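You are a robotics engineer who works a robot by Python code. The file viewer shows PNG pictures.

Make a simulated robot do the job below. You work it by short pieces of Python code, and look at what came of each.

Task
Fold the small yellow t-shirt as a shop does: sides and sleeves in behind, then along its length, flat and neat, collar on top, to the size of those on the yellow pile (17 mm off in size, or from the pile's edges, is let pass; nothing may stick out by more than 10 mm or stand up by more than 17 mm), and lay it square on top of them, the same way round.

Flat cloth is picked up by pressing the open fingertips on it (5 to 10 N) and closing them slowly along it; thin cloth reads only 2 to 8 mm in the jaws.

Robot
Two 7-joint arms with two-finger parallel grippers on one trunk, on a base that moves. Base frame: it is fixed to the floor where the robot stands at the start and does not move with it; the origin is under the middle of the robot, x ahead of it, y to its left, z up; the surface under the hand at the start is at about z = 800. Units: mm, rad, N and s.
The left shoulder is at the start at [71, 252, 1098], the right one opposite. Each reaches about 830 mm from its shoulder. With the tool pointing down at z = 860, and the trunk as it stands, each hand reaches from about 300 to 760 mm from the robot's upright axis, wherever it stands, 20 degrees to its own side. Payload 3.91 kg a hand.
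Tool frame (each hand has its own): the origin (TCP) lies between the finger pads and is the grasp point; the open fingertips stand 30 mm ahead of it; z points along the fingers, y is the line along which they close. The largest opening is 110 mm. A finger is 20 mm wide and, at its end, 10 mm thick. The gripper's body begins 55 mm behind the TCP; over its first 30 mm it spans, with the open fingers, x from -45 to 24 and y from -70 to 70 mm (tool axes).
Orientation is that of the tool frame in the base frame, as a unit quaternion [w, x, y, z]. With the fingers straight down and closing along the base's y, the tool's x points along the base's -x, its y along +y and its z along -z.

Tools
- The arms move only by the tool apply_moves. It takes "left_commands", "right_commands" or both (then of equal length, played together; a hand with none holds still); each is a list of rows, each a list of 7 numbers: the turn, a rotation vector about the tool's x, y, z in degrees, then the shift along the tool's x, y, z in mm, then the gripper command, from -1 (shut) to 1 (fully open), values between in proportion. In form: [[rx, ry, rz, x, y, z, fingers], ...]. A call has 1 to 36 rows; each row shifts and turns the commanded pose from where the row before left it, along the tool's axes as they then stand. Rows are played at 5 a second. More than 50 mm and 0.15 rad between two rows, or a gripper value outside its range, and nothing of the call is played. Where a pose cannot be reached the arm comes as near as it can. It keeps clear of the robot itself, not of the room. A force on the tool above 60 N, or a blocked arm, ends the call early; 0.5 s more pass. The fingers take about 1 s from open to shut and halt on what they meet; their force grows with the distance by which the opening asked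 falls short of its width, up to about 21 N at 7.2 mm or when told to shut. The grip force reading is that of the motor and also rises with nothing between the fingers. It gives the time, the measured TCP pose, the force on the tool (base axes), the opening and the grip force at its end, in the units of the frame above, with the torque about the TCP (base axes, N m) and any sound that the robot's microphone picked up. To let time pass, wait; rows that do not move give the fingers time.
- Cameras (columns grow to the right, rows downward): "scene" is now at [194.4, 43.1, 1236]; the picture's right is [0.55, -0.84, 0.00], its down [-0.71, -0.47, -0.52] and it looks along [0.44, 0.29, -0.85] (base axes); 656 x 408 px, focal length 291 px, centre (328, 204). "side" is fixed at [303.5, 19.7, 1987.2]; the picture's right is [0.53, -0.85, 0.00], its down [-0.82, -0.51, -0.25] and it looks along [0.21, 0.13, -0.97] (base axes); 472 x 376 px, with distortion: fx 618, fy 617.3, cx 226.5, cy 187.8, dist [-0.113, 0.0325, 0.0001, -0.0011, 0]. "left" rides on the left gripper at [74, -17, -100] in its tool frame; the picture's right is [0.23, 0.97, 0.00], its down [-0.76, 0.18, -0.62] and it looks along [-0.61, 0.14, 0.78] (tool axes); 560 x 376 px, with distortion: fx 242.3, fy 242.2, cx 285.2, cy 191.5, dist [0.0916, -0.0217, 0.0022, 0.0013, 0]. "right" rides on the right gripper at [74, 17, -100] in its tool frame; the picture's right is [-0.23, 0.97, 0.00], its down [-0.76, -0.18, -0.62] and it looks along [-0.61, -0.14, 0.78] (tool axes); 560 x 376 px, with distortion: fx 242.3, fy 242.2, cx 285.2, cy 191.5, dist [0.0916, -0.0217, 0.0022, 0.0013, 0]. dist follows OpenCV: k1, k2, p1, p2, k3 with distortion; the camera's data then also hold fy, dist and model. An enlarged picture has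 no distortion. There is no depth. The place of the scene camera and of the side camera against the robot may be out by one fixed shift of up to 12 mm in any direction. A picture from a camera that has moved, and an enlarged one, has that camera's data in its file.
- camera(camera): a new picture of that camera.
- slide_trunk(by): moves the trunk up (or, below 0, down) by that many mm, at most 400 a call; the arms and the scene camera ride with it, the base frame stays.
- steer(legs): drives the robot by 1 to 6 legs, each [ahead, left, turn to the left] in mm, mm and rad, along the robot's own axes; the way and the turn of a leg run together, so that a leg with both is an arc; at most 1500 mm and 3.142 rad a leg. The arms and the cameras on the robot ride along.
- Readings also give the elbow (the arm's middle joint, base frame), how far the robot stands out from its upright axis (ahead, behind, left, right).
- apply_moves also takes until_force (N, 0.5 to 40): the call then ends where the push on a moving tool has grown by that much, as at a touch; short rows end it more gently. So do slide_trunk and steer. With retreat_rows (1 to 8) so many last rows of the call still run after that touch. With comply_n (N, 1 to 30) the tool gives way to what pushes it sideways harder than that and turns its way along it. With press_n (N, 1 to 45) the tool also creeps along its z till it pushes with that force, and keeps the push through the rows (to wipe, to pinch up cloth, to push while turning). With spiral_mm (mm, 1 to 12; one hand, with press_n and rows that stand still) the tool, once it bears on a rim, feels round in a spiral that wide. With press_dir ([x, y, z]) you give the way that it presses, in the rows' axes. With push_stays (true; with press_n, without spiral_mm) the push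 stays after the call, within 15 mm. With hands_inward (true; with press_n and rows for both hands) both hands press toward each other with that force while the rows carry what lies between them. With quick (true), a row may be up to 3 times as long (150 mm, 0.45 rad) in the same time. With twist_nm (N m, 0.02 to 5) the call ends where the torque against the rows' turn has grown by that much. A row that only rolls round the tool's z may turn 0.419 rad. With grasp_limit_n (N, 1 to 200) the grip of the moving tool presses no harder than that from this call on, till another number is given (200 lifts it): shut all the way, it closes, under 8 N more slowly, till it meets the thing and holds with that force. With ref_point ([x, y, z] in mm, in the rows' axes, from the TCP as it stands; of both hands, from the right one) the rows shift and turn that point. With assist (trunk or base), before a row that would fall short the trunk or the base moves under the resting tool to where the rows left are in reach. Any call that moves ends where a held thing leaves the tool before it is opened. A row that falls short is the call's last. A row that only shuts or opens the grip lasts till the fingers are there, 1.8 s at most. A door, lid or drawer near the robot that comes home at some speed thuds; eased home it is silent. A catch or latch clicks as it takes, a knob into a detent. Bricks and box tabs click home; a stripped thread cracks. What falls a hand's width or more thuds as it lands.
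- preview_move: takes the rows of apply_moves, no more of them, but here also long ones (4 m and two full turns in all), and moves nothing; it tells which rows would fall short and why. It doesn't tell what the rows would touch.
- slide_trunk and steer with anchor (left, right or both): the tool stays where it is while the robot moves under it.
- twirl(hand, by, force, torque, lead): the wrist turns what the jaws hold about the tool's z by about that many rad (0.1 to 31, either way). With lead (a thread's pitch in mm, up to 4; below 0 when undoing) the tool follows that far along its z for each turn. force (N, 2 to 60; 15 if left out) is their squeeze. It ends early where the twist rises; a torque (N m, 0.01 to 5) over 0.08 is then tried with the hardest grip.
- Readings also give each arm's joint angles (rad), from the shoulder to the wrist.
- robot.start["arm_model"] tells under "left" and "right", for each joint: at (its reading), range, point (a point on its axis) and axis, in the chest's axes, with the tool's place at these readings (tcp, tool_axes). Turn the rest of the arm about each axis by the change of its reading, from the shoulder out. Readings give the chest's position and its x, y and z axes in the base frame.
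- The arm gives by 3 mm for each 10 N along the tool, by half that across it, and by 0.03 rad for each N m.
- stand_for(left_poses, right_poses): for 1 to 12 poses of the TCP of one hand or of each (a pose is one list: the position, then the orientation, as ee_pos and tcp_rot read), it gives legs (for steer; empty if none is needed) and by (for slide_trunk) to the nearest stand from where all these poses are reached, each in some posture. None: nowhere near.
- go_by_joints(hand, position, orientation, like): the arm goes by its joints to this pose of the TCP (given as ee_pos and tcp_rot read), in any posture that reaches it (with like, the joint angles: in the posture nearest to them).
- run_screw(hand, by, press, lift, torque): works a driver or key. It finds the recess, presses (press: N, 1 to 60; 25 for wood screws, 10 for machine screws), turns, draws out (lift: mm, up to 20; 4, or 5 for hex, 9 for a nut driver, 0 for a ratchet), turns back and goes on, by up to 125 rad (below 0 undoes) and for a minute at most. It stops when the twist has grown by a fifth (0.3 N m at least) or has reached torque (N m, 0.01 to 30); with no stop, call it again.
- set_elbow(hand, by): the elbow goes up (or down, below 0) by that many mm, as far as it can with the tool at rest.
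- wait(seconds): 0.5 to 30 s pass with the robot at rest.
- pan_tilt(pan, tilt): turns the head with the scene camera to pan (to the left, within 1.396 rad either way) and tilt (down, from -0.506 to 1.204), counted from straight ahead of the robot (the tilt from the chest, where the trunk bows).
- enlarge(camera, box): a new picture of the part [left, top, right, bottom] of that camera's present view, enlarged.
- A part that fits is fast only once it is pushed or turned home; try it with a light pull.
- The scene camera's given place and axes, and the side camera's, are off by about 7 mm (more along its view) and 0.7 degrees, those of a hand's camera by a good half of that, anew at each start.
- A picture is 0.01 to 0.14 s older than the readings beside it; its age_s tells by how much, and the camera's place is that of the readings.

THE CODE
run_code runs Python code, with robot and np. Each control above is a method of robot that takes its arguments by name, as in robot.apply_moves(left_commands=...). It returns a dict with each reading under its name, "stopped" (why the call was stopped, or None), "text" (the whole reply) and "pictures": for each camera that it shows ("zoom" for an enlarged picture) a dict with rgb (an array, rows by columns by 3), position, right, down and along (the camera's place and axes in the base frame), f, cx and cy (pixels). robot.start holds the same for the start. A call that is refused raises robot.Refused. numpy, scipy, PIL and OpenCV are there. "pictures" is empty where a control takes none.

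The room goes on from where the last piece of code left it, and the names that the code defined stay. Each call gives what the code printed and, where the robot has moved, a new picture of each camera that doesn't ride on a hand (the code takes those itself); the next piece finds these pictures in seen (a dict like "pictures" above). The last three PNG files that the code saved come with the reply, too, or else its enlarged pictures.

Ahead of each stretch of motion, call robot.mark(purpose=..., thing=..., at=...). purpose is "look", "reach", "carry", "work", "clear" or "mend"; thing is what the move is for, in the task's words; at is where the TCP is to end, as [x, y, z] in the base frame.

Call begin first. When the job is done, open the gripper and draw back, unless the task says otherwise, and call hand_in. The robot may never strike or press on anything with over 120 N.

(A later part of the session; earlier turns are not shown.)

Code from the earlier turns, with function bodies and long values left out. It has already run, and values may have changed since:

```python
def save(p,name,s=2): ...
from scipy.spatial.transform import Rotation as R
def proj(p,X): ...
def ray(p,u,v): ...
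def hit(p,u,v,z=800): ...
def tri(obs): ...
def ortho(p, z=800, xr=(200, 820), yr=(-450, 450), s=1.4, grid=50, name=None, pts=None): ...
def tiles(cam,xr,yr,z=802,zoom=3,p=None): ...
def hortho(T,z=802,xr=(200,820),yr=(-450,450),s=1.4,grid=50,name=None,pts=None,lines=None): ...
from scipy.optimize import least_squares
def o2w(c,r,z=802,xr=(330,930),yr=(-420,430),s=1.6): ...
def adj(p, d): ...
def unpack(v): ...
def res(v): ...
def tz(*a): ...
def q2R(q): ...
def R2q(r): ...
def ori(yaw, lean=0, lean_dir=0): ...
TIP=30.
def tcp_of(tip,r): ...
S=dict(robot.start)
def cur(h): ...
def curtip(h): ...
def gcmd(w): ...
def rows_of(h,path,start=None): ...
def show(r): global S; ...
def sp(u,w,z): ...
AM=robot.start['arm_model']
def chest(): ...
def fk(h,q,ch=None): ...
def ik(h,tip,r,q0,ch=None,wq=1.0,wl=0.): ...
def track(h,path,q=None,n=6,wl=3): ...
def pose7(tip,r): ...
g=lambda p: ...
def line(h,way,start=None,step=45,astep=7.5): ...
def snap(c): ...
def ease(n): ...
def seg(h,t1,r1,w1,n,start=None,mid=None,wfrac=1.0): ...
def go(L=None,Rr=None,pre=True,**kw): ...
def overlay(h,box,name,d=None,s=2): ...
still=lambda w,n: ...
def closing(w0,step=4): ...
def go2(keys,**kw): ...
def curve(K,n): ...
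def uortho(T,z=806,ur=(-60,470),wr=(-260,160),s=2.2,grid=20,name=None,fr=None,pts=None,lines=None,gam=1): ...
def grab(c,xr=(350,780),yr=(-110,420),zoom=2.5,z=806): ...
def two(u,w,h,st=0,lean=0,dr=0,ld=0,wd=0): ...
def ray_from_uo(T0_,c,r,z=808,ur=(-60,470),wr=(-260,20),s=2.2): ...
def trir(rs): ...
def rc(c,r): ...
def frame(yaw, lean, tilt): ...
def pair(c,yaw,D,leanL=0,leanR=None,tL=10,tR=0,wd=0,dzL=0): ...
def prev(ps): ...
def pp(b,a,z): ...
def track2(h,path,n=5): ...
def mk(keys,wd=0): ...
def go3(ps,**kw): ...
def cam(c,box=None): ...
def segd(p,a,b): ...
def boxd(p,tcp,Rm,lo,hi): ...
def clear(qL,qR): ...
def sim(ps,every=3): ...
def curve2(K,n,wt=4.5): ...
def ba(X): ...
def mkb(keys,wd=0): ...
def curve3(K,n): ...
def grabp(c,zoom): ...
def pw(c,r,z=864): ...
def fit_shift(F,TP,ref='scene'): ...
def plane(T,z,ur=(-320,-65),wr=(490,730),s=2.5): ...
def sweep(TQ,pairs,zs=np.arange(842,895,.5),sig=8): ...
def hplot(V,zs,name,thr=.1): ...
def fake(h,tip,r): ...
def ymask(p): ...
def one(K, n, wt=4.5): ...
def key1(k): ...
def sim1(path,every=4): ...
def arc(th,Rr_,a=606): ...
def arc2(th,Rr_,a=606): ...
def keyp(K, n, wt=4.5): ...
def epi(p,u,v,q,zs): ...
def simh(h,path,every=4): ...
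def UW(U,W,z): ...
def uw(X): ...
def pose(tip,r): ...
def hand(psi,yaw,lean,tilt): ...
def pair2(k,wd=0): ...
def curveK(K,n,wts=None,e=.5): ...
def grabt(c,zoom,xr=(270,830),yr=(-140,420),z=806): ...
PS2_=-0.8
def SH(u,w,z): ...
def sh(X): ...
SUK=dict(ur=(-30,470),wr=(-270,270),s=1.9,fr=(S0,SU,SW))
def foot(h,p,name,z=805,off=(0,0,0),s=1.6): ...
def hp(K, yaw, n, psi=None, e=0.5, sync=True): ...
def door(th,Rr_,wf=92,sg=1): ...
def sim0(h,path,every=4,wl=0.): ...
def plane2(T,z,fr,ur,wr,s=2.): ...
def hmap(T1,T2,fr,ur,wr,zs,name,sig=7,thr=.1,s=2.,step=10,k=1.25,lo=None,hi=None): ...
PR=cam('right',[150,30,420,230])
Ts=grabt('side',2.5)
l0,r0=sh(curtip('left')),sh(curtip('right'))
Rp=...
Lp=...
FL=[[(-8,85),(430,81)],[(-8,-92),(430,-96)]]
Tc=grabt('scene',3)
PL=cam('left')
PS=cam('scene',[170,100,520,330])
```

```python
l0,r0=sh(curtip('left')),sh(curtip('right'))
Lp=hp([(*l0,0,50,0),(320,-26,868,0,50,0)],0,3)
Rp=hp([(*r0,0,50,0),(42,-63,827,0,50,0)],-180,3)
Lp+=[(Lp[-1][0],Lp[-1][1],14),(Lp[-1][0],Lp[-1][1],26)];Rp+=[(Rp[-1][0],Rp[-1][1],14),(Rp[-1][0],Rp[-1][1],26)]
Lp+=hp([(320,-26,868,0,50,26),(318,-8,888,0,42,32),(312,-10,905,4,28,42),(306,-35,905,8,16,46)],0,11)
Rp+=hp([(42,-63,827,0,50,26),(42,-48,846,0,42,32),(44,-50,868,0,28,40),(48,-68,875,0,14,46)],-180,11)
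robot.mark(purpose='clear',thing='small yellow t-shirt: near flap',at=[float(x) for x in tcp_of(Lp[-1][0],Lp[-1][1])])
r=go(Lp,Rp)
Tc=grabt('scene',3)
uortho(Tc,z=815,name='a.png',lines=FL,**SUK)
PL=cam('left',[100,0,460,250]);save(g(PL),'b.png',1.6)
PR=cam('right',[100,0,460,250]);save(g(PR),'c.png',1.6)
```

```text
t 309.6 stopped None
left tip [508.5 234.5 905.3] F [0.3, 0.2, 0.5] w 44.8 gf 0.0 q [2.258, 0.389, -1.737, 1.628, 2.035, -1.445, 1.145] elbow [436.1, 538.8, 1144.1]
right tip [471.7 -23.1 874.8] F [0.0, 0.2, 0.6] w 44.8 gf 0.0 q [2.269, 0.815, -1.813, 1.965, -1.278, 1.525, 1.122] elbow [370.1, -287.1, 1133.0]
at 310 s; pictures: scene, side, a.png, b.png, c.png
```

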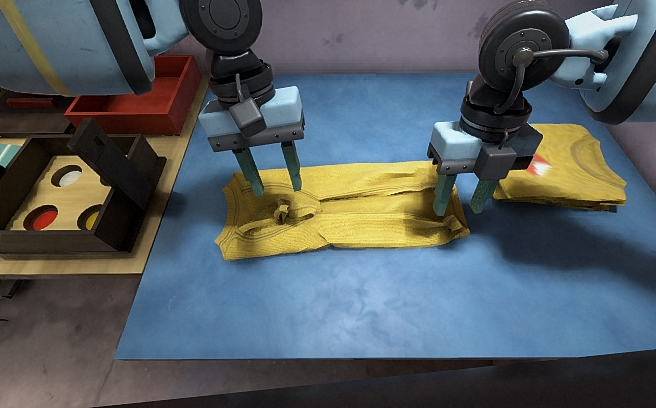

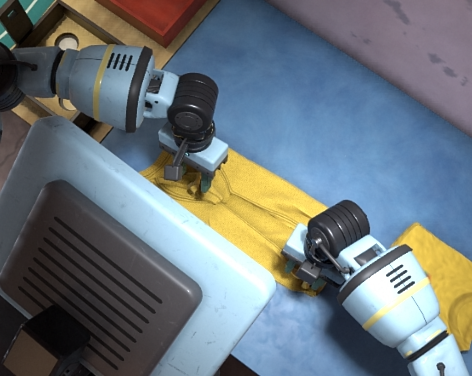

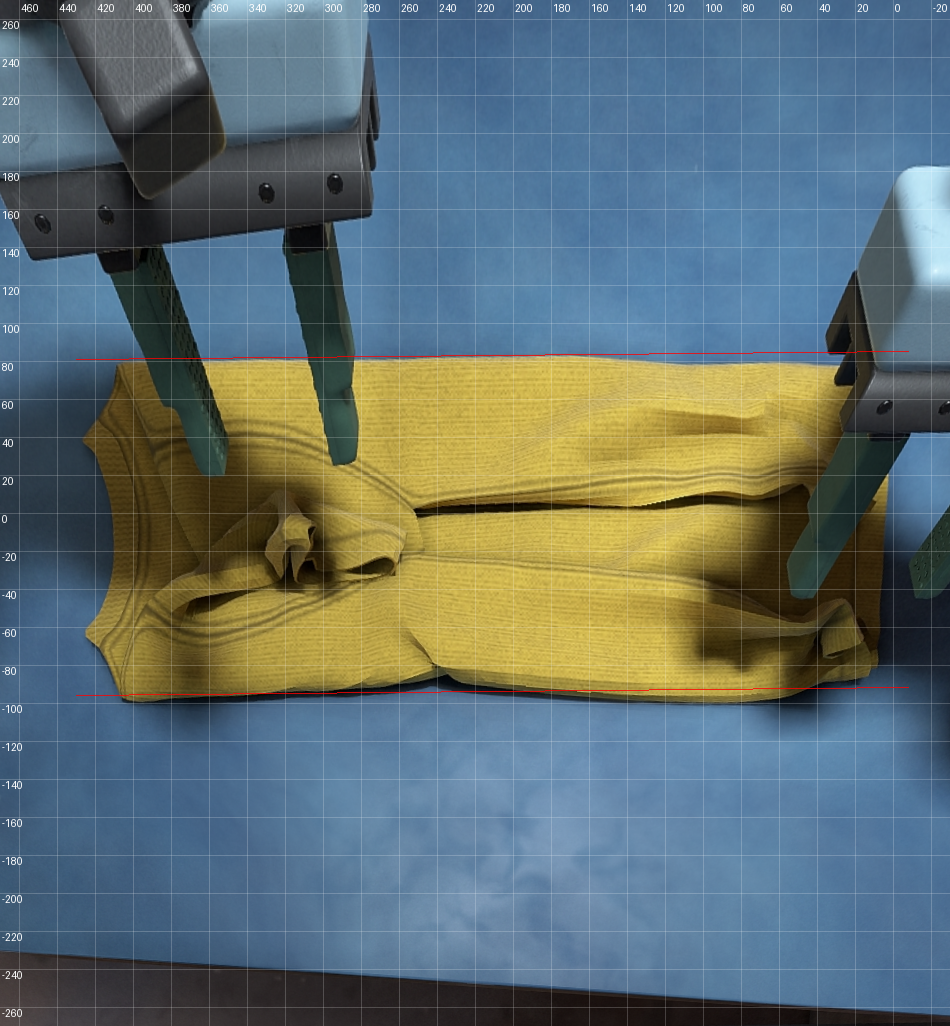

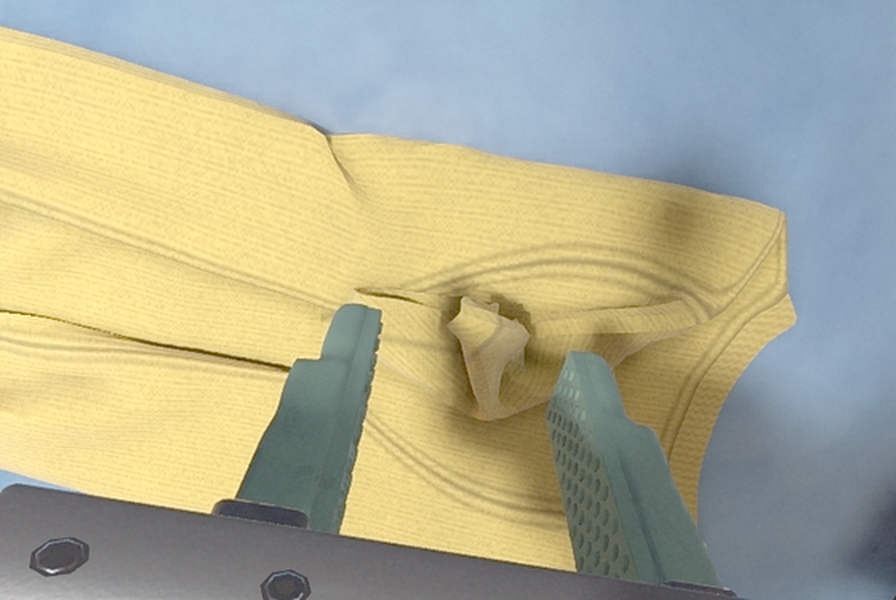

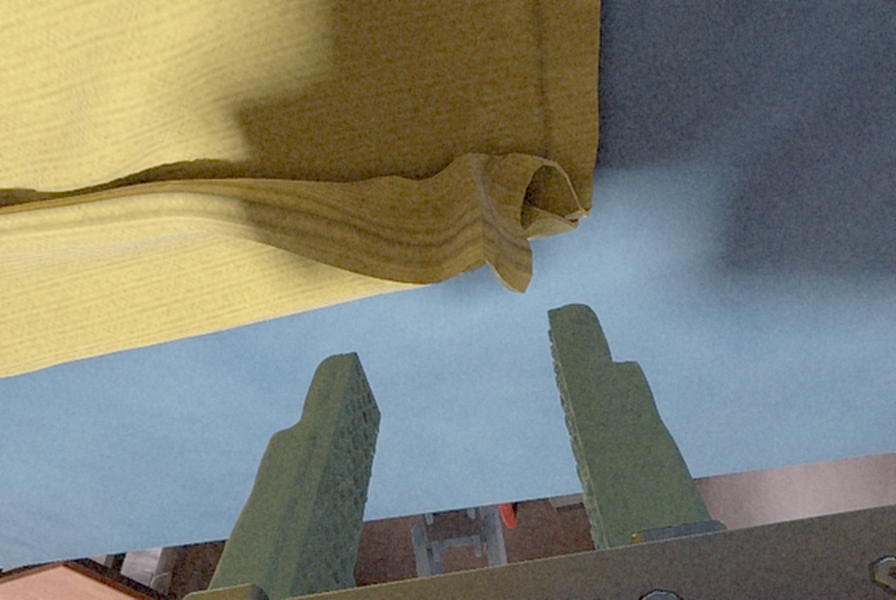

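```python
l0,r0=sh(curtip('left')),sh(curtip('right'))
Lp=hp([(*l0,8,16,45),(300,-62,875,3,6,38),(296,-70,842,0,0,33),(295,-68,825,0,0,32)],0,9)
Rp=hp([(*r0,0,14,45),(45,-98,862,0,6,34),(43,-106,838,0,3,28),(42,-103,823,0,2,26)],-180,9)
Lp+=hp([(295,-68,825,0,0,32),(295,-48,823.5,0,0,32),(296,-25,823.5,0,0,32),(297,0,823.5,0,0,32)],0,12,e=.3)
Rp+=hp([(42,-103,823,0,2,26),(41,-85,821.5,0,2,26),(39,-66,818,0,1,26),(37,-48,816,0,0,26)],-180,12,e=.3)
robot.mark(purpose='work',thing='small yellow t-shirt: smooth the near sleeve and flap',at=[float(x) for x in tcp_of(Lp[-1][0],Lp[-1][1])])
r=go(Lp,Rp)
PL=cam('left',[100,0,460,250]);save(g(PL),'a.png',1.6)
PR=cam('right',[100,0,460,250]);save(g(PR),'b.png',1.6)
PS=cam('scene',[190,130,500,300]);save(g(PS),'c.png',2)
```

```text
t 314.3 stopped None
left tip [543.4 224.2 823.1] F [0.1, 0.0, 0.1] w 31.9 gf 0.0 q [2.229, 0.274, -1.908, 1.655, 1.681, -1.265, 1.328] elbow [446.0, 502.9, 1133.1]
right tip [491.5 -35.5 816. ] F [-0.3, 0.0, 0.1] w 26.2 gf 0.0 q [2.19, 0.876, -1.888, 2.079, -1.635, 1.332, 1.218] elbow [357.1, -302.1, 1112.0]
at 314 s; pictures: scene, side, a.png, b.png, c.png
```

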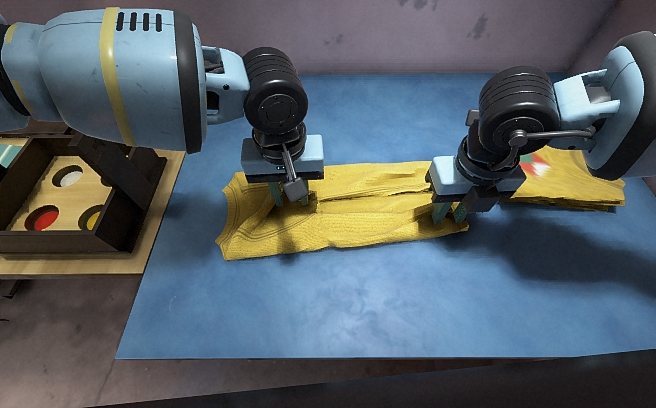

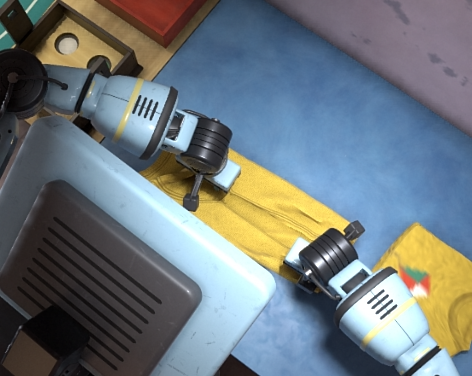

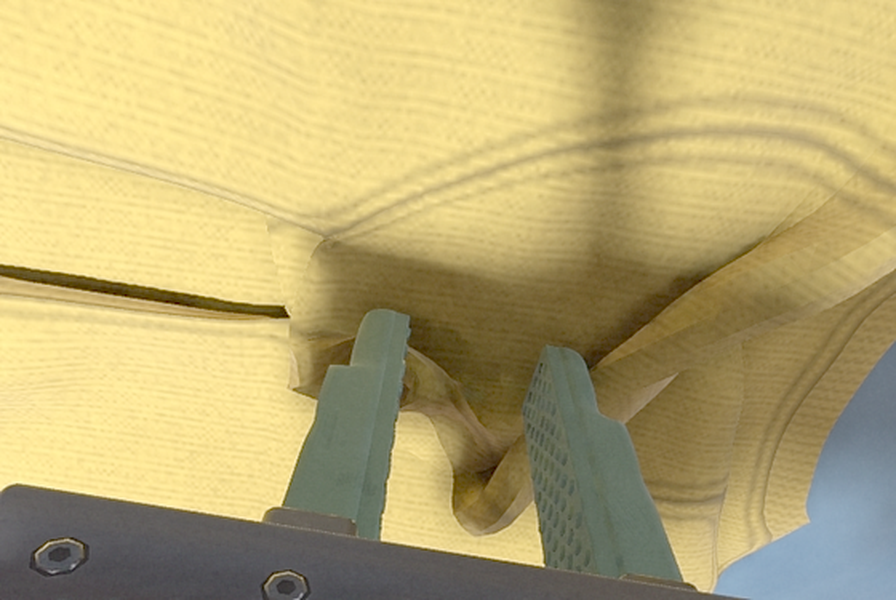

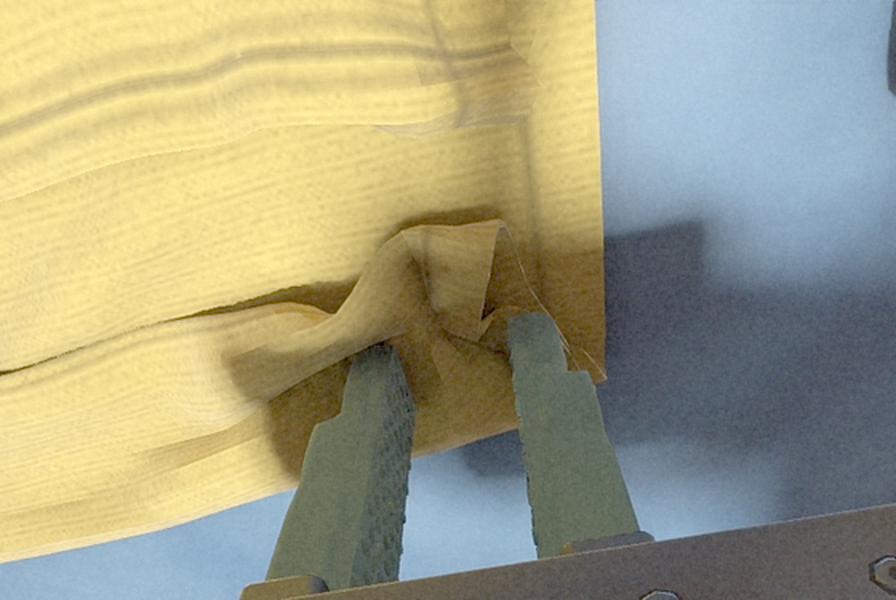

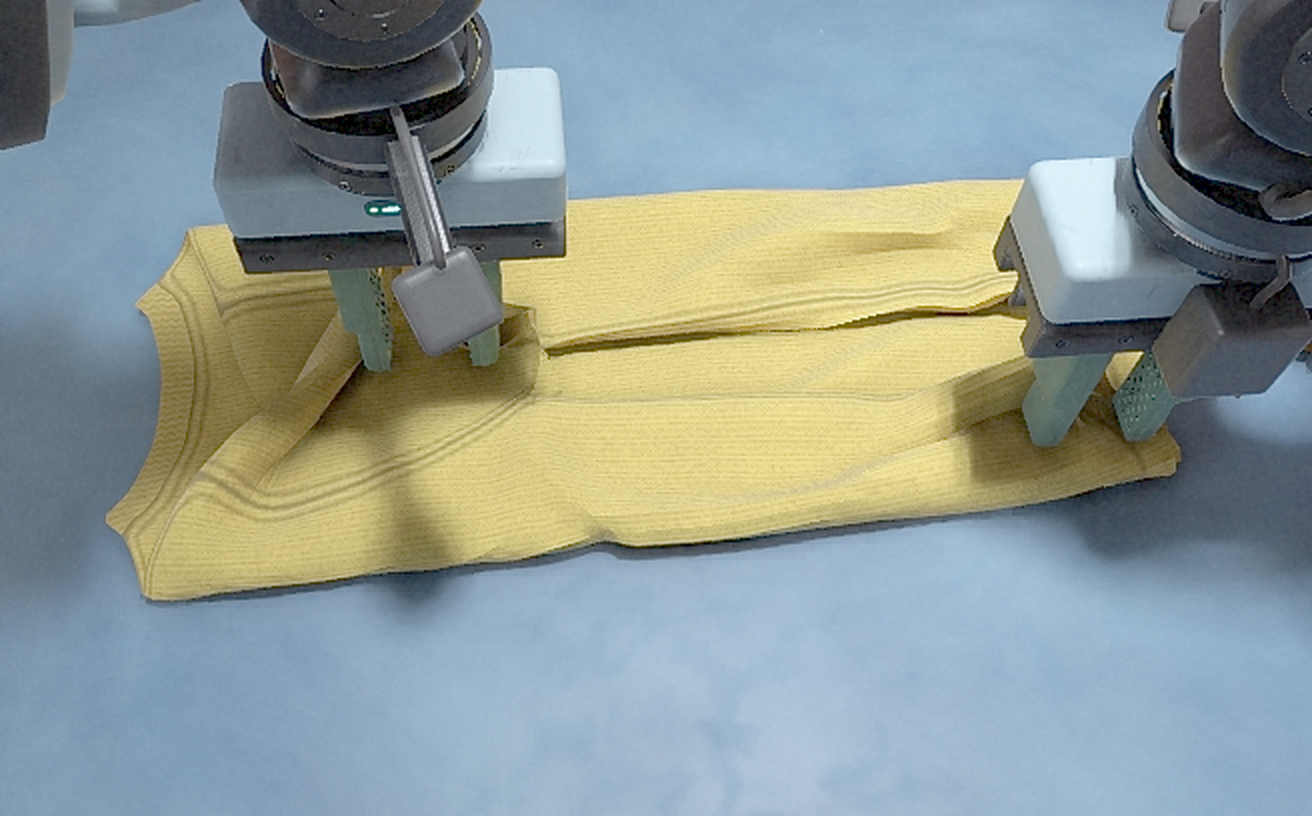

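```python
l0,r0=sh(curtip('left')),sh(curtip('right'))
Lp=hp([(*l0,0,0,32),(304,8,823,0,0,52),(311,18,823,0,0,74),(314,30,824,0,0,92),(314,32,850,0,0,70),(318,25,880,0,0,40)],0,16,e=.3)
Rp=hp([(*r0,0,0,26),(37,-46,824,0,0,26),(37,-40,840,0,0,26),(37,-34,862,0,0,26)],-180,16,e=.3)
r=go(Lp,Rp)
PL=cam('left',[100,0,460,250]);save(g(PL),'a.png',1.6)
PR=cam('right',[100,0,460,250]);save(g(PR),'b.png',1.6)
Tc=grabt('scene',3)
uortho(Tc,z=814,name='c.png',lines=FL,**SUK);
```

```text
t 317.9 stopped None
left tip [567.7 245.9 880.2] F [0.1, 0.0, -0.1] w 39.7 gf 0.1 q [2.307, 0.332, -1.848, 1.616, 1.763, -1.356, 1.215] elbow [437.8, 520.8, 1159.0]
right tip [505.1 -34.7 861.8] F [-0.1, -0.1, 0.3] w 26.2 gf 0.0 q [2.257, 0.873, -1.824, 2.046, -1.532, 1.414, 1.176] elbow [356.9, -301.0, 1129.9]
at 318 s; pictures: scene, side, a.png, b.png, c.png
```

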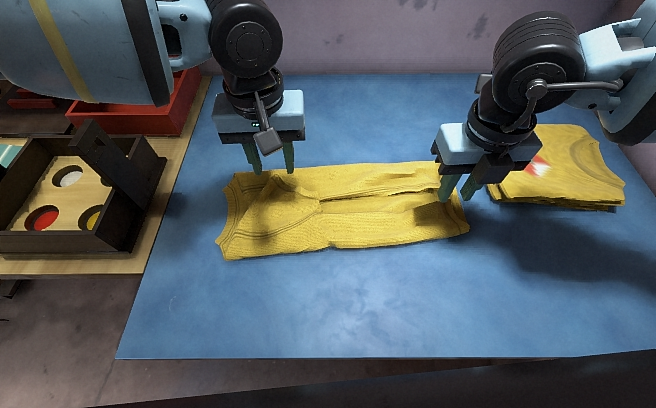

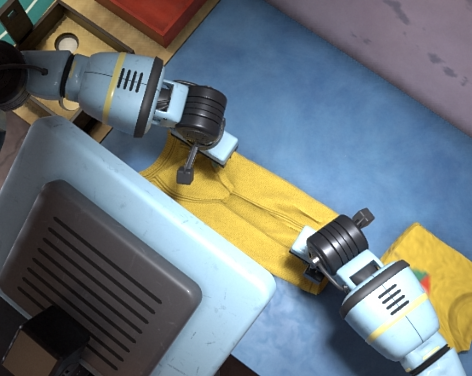

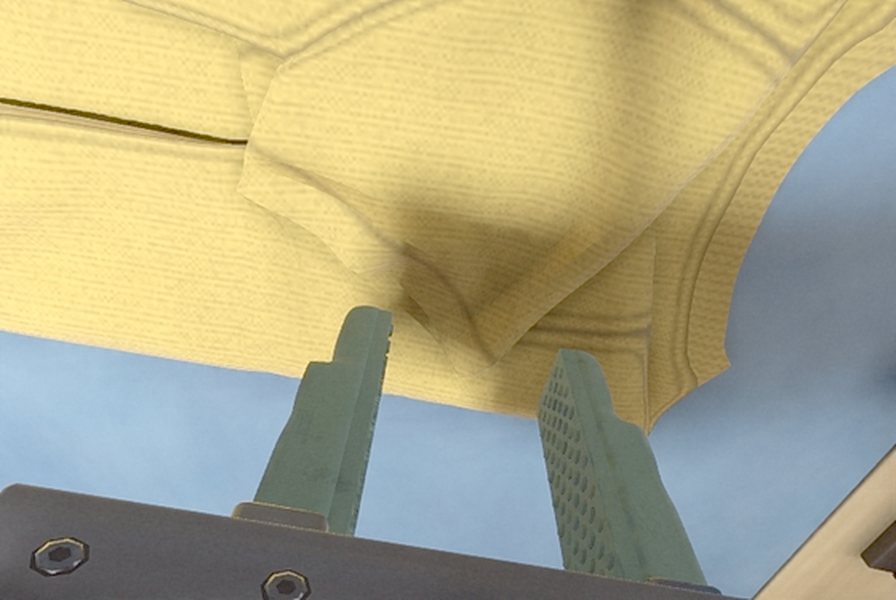

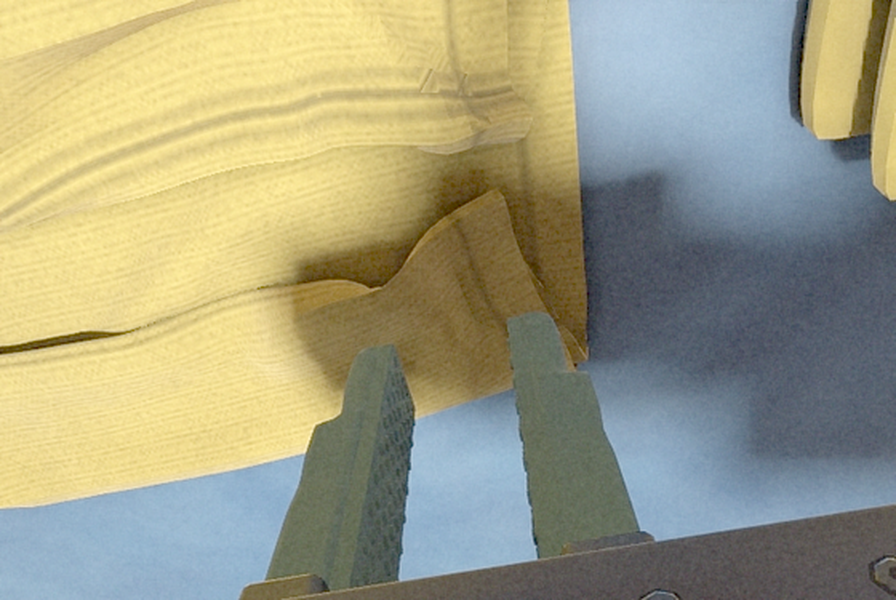

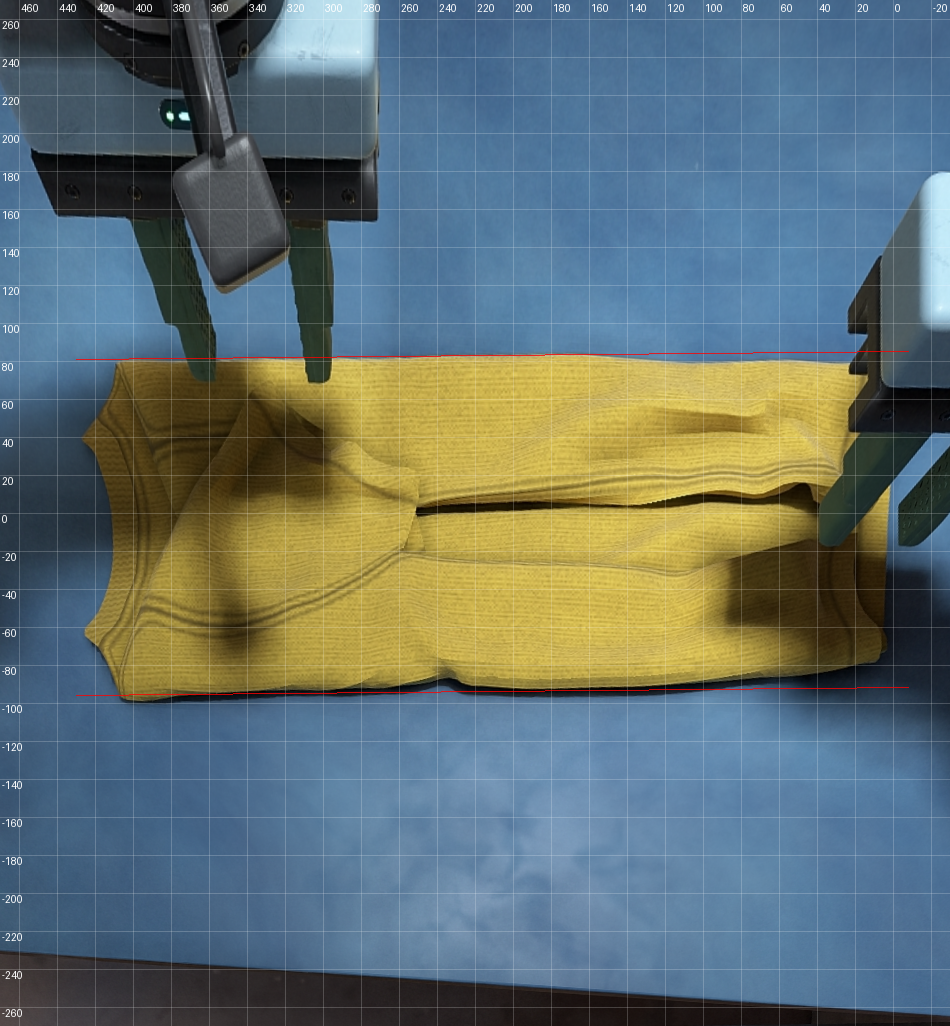

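```python
cN,AN=chest();bN=np.array(S['robot x, y, heading'],float)
def chest_at(bx,by,hd):
    Rz=R.from_euler('z',hd-bN[2]).as_matrix();return Rz@(cN-[bN[0],bN[1],0])+[bx,by,0],Rz@AN
def ikg(h,tip,r,q0,ch,gap=None):
    rg=np.array(AM[h]['range']);p=tcp_of(tip,r);mid=rg.mean(1);half=(rg[:,1]-rg[:,0])/2
    def f(q):
        a,b,pts=fk(h,q,ch);el=pts[3]
        return np.r_[a-p,200*(R.from_matrix(b)*r.inv()).as_rotvec(),.3*(q-q0),.3*((q-mid)/half)**6,0 if gap is None else .05*max(0,gap-(el[1]+397+.088*el[0]))]
    s=least_squares(f,q0,bounds=(rg[:,0]+.05,rg[:,1]-.05));pts=fk(h,s.x,ch)[2];el=pts[3]
    return s.x,np.linalg.norm(s.fun[:6]),el[1]+397+.088*el[0],pts
qL0=np.array([2.2,0,-1.8,1.2,1.9,-1.2,1.3]);qR0=np.array([2.4,.5,-2.0,1.3,-1.3,1.4,.6])
print('final lay')
for bx,by,hd in ((0,0,0),(40,20,0),(0,40,-.3),(50,40,-.3),(80,60,-.3),(50,60,-.5),(90,80,-.5),(100,100,-.7),(130,120,-.7)):
    ch=chest_at(bx,by,hd);o=[]
    for ln in (0,12,25):
        a=ikg('left',pp(-268,532,880),hand(-6,0,ln,-6),qL0,ch);b=ikg('right',pp(-268,678,880),hand(-6,-180,ln,0),qR0,ch,gap=110)
        o.append('lean%d L%.0f q2 %.2f q4 %.2f R%.0f q1 %.2f q4 %.2f gap %.0f'%(ln,a[1],a[0][1],a[0][3],b[1],b[0][0],b[0][3],b[2]))
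    print((bx,by,hd),' | '.join(o))
print('hem pinch')
for bx,by,hd in ((51,110,0),(20,90,0),(20,60,0),(40,130,-.2),(40,160,-.35),(51,183,-.45)):
    ch=chest_at(bx,by,hd);o=[]
    for ln in (0,-12):
        a=ikg('left',SH(20,-63,806),hand(PS2_,0,ln,-6),qL0,ch);b=ikg('right',SH(20,66,806),hand(PS2_,-180,ln,3),qR0,ch,gap=110)
        o.append('lean%d L%.0f q2 %.2f q4 %.2f R%.0f q1 %.2f q4 %.2f gap %.0f'%(ln,a[1],a[0][1],a[0][3],b[1],b[0][0],b[0][3],b[2]))
    print((bx,by,hd),' | '.join(o))
```

```text
final lay
(0, 0, 0) lean0 L101 q2 -0.35 q4 1.07 R0 q1 2.51 q4 1.06 gap 42 | lean12 L71 q2 -0.35 q4 1.04 R0 q1 2.49 q4 1.06 gap 69 | lean25 L40 q2 -0.35 q4 0.99 R0 q1 2.46 q4 1.04 gap 100
(40, 20, 0) lean0 L110 q2 -0.35 q4 1.17 R0 q1 2.60 q4 1.29 gap 21 | lean12 L79 q2 -0.35 q4 1.14 R0 q1 2.59 q4 1.31 gap 48 | lean25 L47 q2 -0.35 q4 1.11 R0 q1 2.55 q4 1.30 gap 81
(0, 40, -0.3) lean0 L44 q2 -0.35 q4 0.77 R15 q1 2.11 q4 0.19 gap 147 | lean12 L14 q2 -0.35 q4 0.73 R13 q1 2.11 q4 0.19 gap 170 | lean25 L0 q2 -0.23 q4 0.91 R15 q1 2.10 q4 0.19 gap 194
(50, 40, -0.3) lean0 L38 q2 -0.35 q4 0.91 R0 q1 2.40 q4 0.79 gap 93 | lean12 L6 q2 -0.35 q4 0.88 R0 q1 2.39 q4 0.81 gap 109 | lean25 L0 q2 -0.21 q4 1.12 R0 q1 2.25 q4 0.80 gap 112
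(80, 60, -0.3) lean0 L51 q2 -0.35 q4 0.99 R0 q1 2.48 q4 1.01 gap 81 | lean12 L18 q2 -0.35 q4 0.98 R0 q1 2.49 q4 1.04 gap 104 | lean25 L0 q2 -0.28 q4 1.10 R0 q1 2.40 q4 1.05 gap 110
(50, 60, -0.5) lean0 L0 q2 -0.34 q4 0.71 R19 q1 2.10 q4 0.19 gap 161 | lean12 L0 q2 -0.14 q4 1.07 R17 q1 2.11 q4 0.19 gap 183 | lean25 L0 q2 0.03 q4 1.32 R17 q1 2.09 q4 0.19 gap 207
(90, 80, -0.5) lean0 L9 q2 -0.35 q4 0.80 R0 q1 2.17 q4 0.49 gap 125 | lean12 L0 q2 -0.22 q4 1.05 R0 q1 2.20 q4 0.59 gap 135 | lean25 L0 q2 -0.06 q4 1.32 R0 q1 2.20 q4 0.62 gap 158
(100, 100, -0.7) lean0 L0 q2 -0.15 q4 0.98 R29 q1 2.10 q4 0.19 gap 190 | lean12 L0 q2 0.01 q4 1.27 R24 q1 2.09 q4 0.23 gap 205 | lean25 L0 q2 0.17 q4 1.51 R23 q1 2.06 q4 0.37 gap 205
(130, 120, -0.7) lean0 L0 q2 -0.25 q4 0.88 R13 q1 2.11 q4 0.19 gap 199 | lean12 L0 q2 -0.08 q4 1.20 R6 q1 2.12 q4 0.19 gap 221 | lean25 L0 q2 0.07 q4 1.45 R3 q1 2.06 q4 0.30 gap 228
hem pinch
(51, 110, 0) lean0 L0 q2 -0.28 q4 1.34 R0 q1 2.22 q4 1.51 gap 160 | lean-12 L10 q2 -0.35 q4 1.20 R0 q1 2.18 q4 1.54 gap 125
(20, 90, 0) lean0 L0 q2 -0.23 q4 1.32 R0 q1 2.19 q4 1.33 gap 172 | lean-12 L0 q2 -0.35 q4 1.10 R0 q1 2.15 q4 1.37 gap 136
(20, 60, 0) lean0 L0 q2 -0.14 q4 1.44 R0 q1 2.19 q4 1.29 gap 166 | lean-12 L0 q2 -0.29 q4 1.25 R0 q1 2.15 q4 1.34 gap 127
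(40, 130, -0.2) lean0 L0 q2 -0.10 q4 1.46 R0 q1 2.16 q4 1.17 gap 201 | lean-12 L0 q2 -0.25 q4 1.25 R0 q1 2.12 q4 1.20 gap 167
(40, 160, -0.35) lean0 L0 q2 -0.00 q4 1.52 R0 q1 2.12 q4 0.91 gap 247 | lean-12 L0 q2 -0.15 q4 1.30 R0 q1 2.08 q4 0.92 gap 216
(51, 183, -0.45) lean0 L0 q2 0.05 q4 1.57 R0 q1 2.09 q4 0.78 gap 275 | lean-12 L0 q2 -0.09 q4 1.35 R0 q1 2.06 q4 0.78 gap 249
at 318 s; pictures: none, as the robot has not moved
```

```python
p=cam('scene');save(g(p),'a.png',1.6)
p=cam('side');save(g(p),'b.png',2)
Tsc=grabt('scene',3,xr=(420,760),yr=(-120,480))
uortho(Tsc,z=812,name='c.png',lines=FL,**SUK);
```

```text
at 318 s; pictures: a.png, b.png, c.png
```

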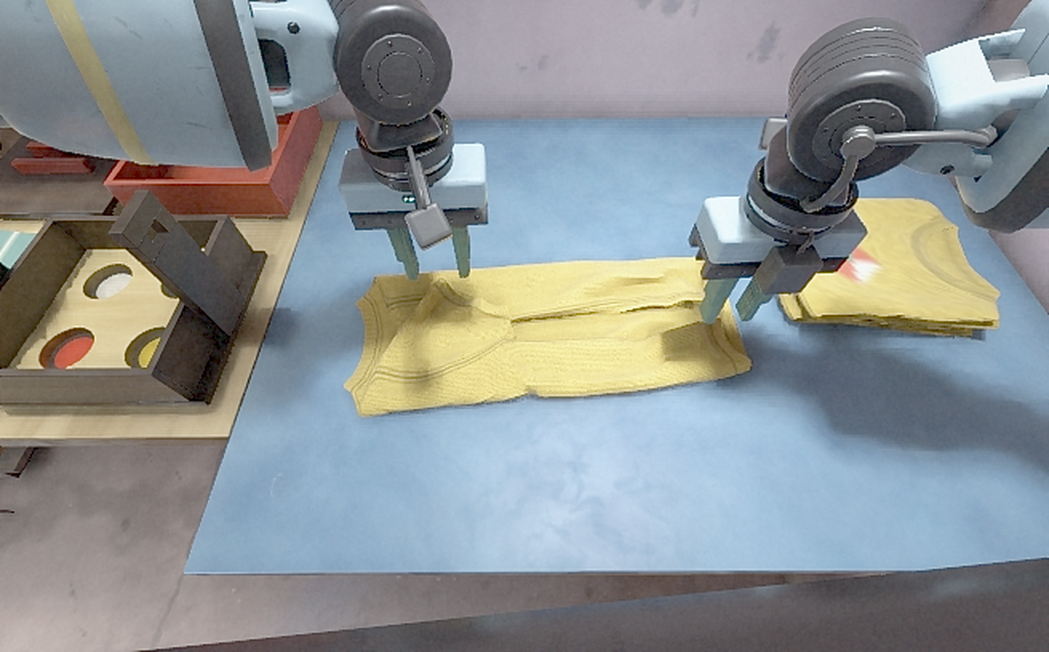

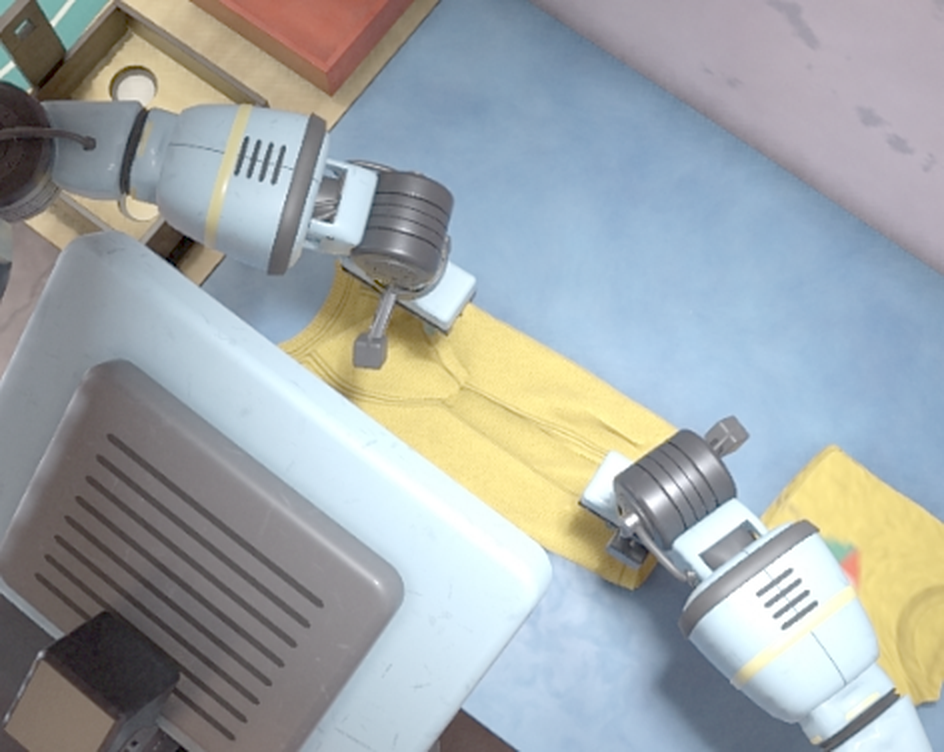

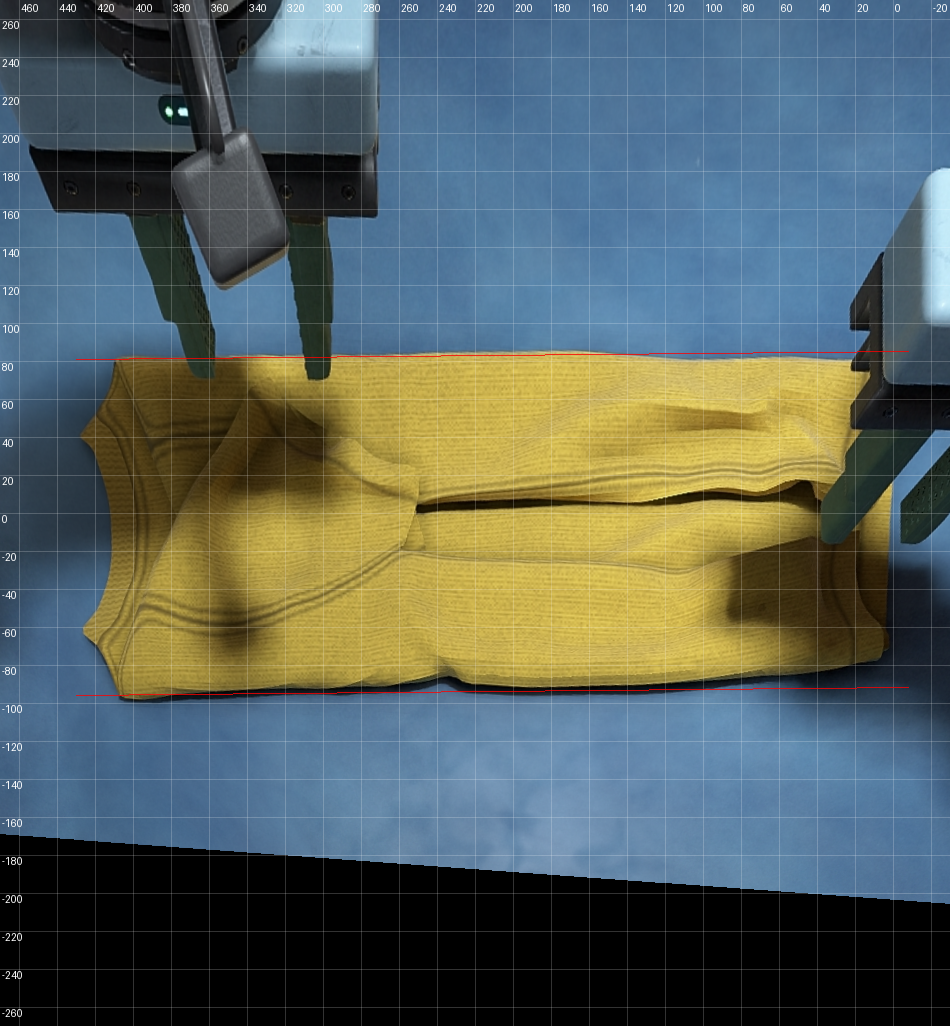

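```python
pr=cam('right');save(g(pr),'a.png',2)
Tr=grabt('right',2,xr=(440,640),yr=(-100,80))
K_=dict(SUK);K_.update(ur=(-40,140),wr=(-120,120),s=4)
uortho(Tr,z=812,name='b.png',grid=10,gam=.7,**K_);
uortho(Tsc,z=812,name='c.png',grid=10,gam=.7,**K_);
print(TIP,S['robot x, y, heading'],S['left_joint angles'],S['right_joint angles'],S['stands out'],S['trunk travel left (down, up)'])
print(np.array(AM['left']['range']).round(2).tolist());print(np.array(AM['right']['range']).round(2).tolist())
```

```text
30.0 [51.2, 183.2, 0.001] [2.307, 0.332, -1.848, 1.616, 1.763, -1.356, 1.215] [2.257, 0.873, -1.824, 2.046, -1.532, 1.414, 1.176] [560.0, 300.0, 400.0, 560.0] [-361.0, 153.0]
[[-1.15, 2.97], [-0.4, 2.57], [-2.57, 2.57], [0.03, 2.51], [-2.86, 2.86], [-2.01, 2.01], [-3.0, 3.0]]
[[-1.15, 2.97], [-0.4, 2.57], [-2.57, 2.57], [0.03, 2.51], [-2.86, 2.86], [-2.01, 2.01], [-3.0, 3.0]]
at 318 s; pictures: a.png, b.png, c.png
```

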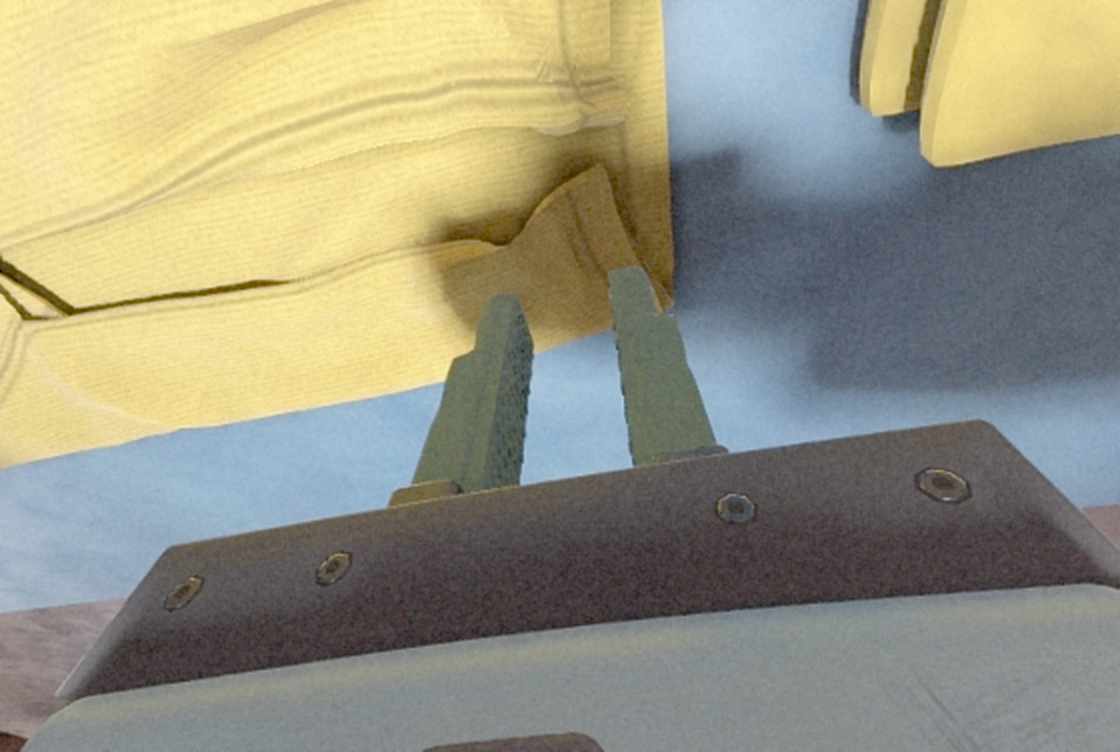

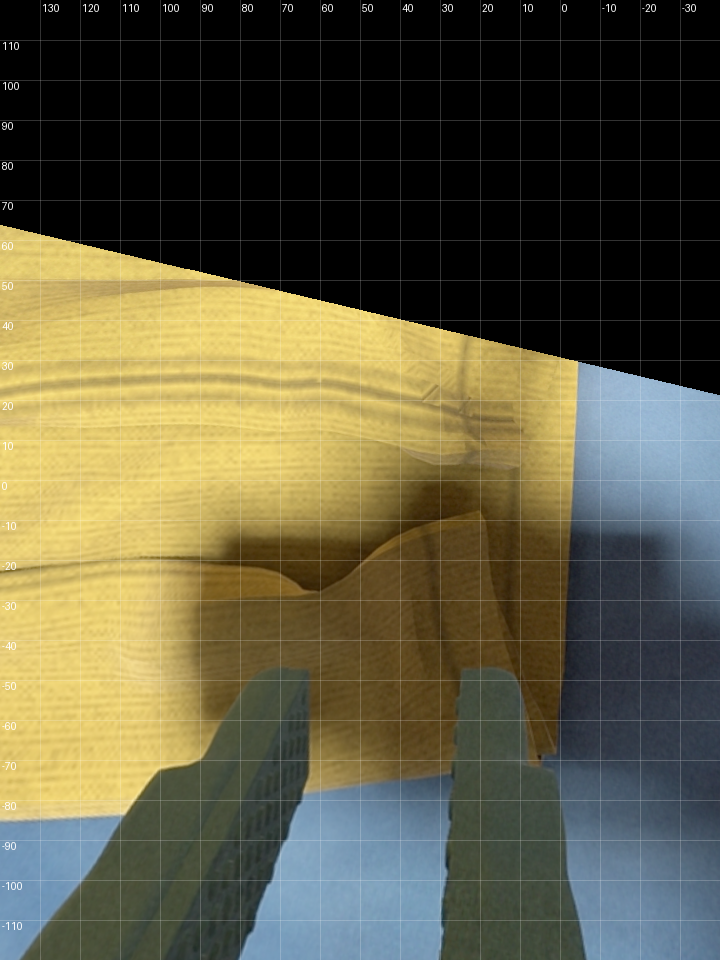

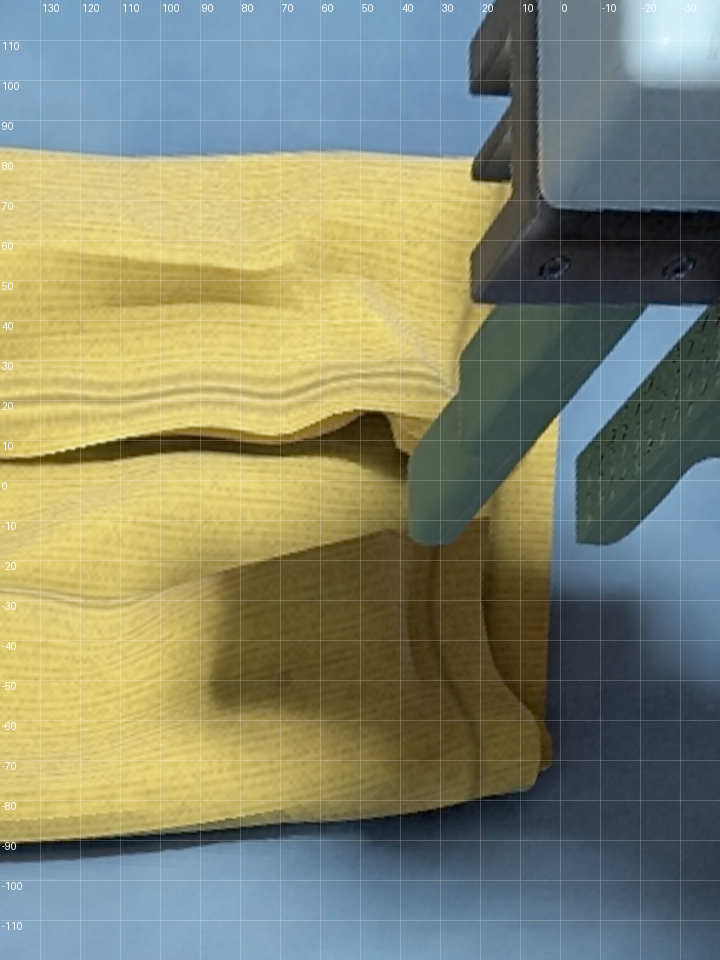

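```python
import linecache
def camclear(qL,qR,ch):
    F={'left':fk('left',qL,ch),'right':fk('right',qR,ch)};out={}
    for h,o,sy in(('left','right',-17),('right','left',17)):
        c=F[h][0]+F[h][1]@np.array([78,sy*1.1,-110]);t,Rm,p=F[o]
        d1,t1=segd(c,p[3],p[5])
        out[h]=min(segd(c,p[1],p[3])[0]-50,np.linalg.norm(c-p[3])-65,d1-(45+15*t1),np.linalg.norm(c-p[5])-55,segd(c,p[5],t+Rm@[0,0,-100])[0]-37)-20
    pl,pr=F['left'][2],F['right'][2]
    fl=[pl[3]+(pl[5]-pl[3])*a for a in np.linspace(0,1,12)]+[pl[5]+(F['left'][0]-pl[5])*a for a in np.linspace(0,.6,6)]
    d=min(min(segd(c,pr[3],pr[5])[0],segd(c,pr[5],pr[5]+.6*(F['right'][0]-pr[5]))[0]) for c in fl)
    return round(out['left']),round(out['right']),round(d)
def test(B,kl,kr,qL=None,qR=None,fr='s'):
    ch=chest_at(*B);qL=np.array(S['left_joint angles']) if qL is None else qL;qR=np.array(S['right_joint angles']) if qR is None else qR
    F,psi=(SH,PS2_) if fr=='s' else (pp,-6)
    a=ikg('left',F(*kl[:3]),hand(psi,0,*kl[3:5]),qL,ch);b=ikg('right',F(*kr[:3]),hand(psi,-180,*kr[3:5]),qR,ch,gap=110)
    print(B,'errL %.1f errR %.1f gap %.0f'%(a[1],b[1],b[2]),camclear(a[0],b[0],ch),a[0].round(2),b[0].round(2));return a[0],b[0]
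print('hem')
for B in[(51,183,0),(51,120,0),(40,90,0),(20,90,0),(20,60,0),(20,30,0),(51,130,-.25),(51,183,-.45)]:
    test(B,(19,-60,806,-6,-5),(19,64,806,-6,5))
print('collar')
for B in[(51,183,0),(40,220,0),(60,250,0),(60,290,0),(70,330,0),(51,183,.2)]:
    for ln in(10,35): test(B,(395,-78,820,ln,-5),(395,55,820,ln,5))
```

```text
hem
(51, 183, 0) errL 47.7 errR 0.0 gap 164 (147, 185, 156) [ 1.88 -0.35 -1.57  1.2   1.25 -1.5   1.53] [ 2.08  0.74 -1.78  1.52 -1.43  1.35  0.76]
(51, 120, 0) errL 2.4 errR 0.0 gap 139 (131, 170, 123) [ 1.88 -0.35 -1.57  1.17  1.26 -1.65  1.5 ] [ 2.07  0.61 -1.77  1.5  -1.44  1.34  0.88]
(40, 90, 0) errL 0.0 errR 0.0 gap 136 (130, 169, 121) [ 2.1  -0.29 -1.82  1.26  1.57 -1.43  1.54] [ 2.07  0.52 -1.76  1.43 -1.43  1.34  0.89]
(20, 90, 0) errL 0.0 errR 0.0 gap 149 (122, 169, 114) [ 2.1  -0.3  -1.82  1.18  1.57 -1.43  1.47] [ 2.06  0.47 -1.75  1.32 -1.42  1.36  0.83]
(20, 60, 0) errL 0.0 errR 0.0 gap 141 (126, 169, 118) [ 2.14 -0.21 -1.86  1.32  1.59 -1.4   1.5 ] [ 2.05  0.41 -1.74  1.29 -1.42  1.36  0.87]
(20, 30, 0) errL 0.0 errR 0.0 gap 135 (129, 169, 122) [ 2.16 -0.12 -1.88  1.43  1.59 -1.37  1.53] [ 2.05  0.33 -1.74  1.25 -1.42  1.36  0.9 ]
(51, 130, -0.25) errL 0.0 errR 0.0 gap 183 (102, 169, 95) [ 2.17 -0.1  -1.89  1.43  1.63 -1.38  1.75] [ 2.04  0.2  -1.73  1.14 -1.41  1.4   0.68]
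(51, 183, -0.45) errL 0.0 errR 0.0 gap 267 (61, 169, 50) [ 2.18  0.   -1.91  1.44  1.65 -1.37  1.85] [ 2.01 -0.09 -1.7   0.72 -1.4   1.47  0.36]
collar
(51, 183, 0) errL 0.0 errR 26.6 gap 512 (130, 165, 138) [ 2.18  0.78 -1.88  2.21  1.4  -1.15  1.45] [ 1.97 -0.35 -1.57  0.7  -1.69  1.61  1.08]
(51, 183, 0) errL 0.0 errR 85.7 gap 512 (126, 157, 133) [ 2.04  1.05 -1.85  2.21  1.57 -0.74  1.08] [ 1.93 -0.35 -1.57  0.82 -1.9   1.82  1.17]
(40, 220, 0) errL 0.0 errR 10.3 gap 548 (119, 172, 132) [ 2.17  0.65 -1.87  2.13  1.42 -1.15  1.5 ] [ 1.97 -0.35 -1.57  0.6  -1.7   1.66  0.98]
(40, 220, 0) errL 0.0 errR 66.2 gap 548 (116, 154, 128) [ 2.02  0.93 -1.82  2.16  1.51 -0.74  1.2 ] [ 1.93 -0.35 -1.57  0.75 -1.94  1.86  1.1 ]
(60, 250, 0) errL 0.0 errR 0.0 gap 544 (139, 178, 144) [ 2.16  0.57 -1.85  2.16  1.38 -1.16  1.62] [ 2.07 -0.23 -1.78  0.84 -1.46  1.6   1.09]
(60, 250, 0) errL 0.0 errR 39.6 gap 580 (117, 161, 135) [ 1.99  0.86 -1.8   2.22  1.37 -0.76  1.38] [ 1.91 -0.35 -1.57  0.75 -1.94  1.94  1.1 ]
(60, 290, 0) errL 0.0 errR 0.0 gap 539 (146, 178, 148) [ 2.16  0.44 -1.84  2.09  1.39 -1.17  1.68] [ 2.1  -0.09 -1.81  1.03 -1.44  1.57  1.13]
(60, 290, 0) errL 0.0 errR 15.2 gap 620 (111, 170, 133) [ 1.96  0.74 -1.75  2.19  1.29 -0.79  1.51] [ 1.94 -0.35 -1.66  0.68 -1.87  1.96  1.04]
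(70, 330, 0) errL 0.0 errR 0.0 gap 534 (153, 178, 152) [ 2.15  0.31 -1.83  2.04  1.39 -1.18  1.76] [ 2.12  0.05 -1.82  1.23 -1.44  1.54  1.19]
(70, 330, 0) errL 0.0 errR 0.0 gap 640 (126, 178, 141) [ 1.92  0.62 -1.71  2.17  1.2  -0.85  1.64] [ 2.08 -0.29 -1.99  0.82 -1.49  1.85  1.11]
(51, 183, 0.2) errL 0.0 errR 0.0 gap 531 (150, 178, 151) [ 2.17  0.5  -1.85  2.01  1.49 -1.13  1.31] [ 2.07 -0.14 -1.79  0.84 -1.42  1.59  1.19]
(51, 183, 0.2) errL 0.0 errR 32.8 gap 588 (119, 164, 137) [ 2.    0.75 -1.76  2.01  1.67 -0.8   0.96] [ 1.93 -0.35 -1.57  0.55 -1.91  1.95  1.1 ]
at 318 s; pictures: none, as the robot has not moved
```

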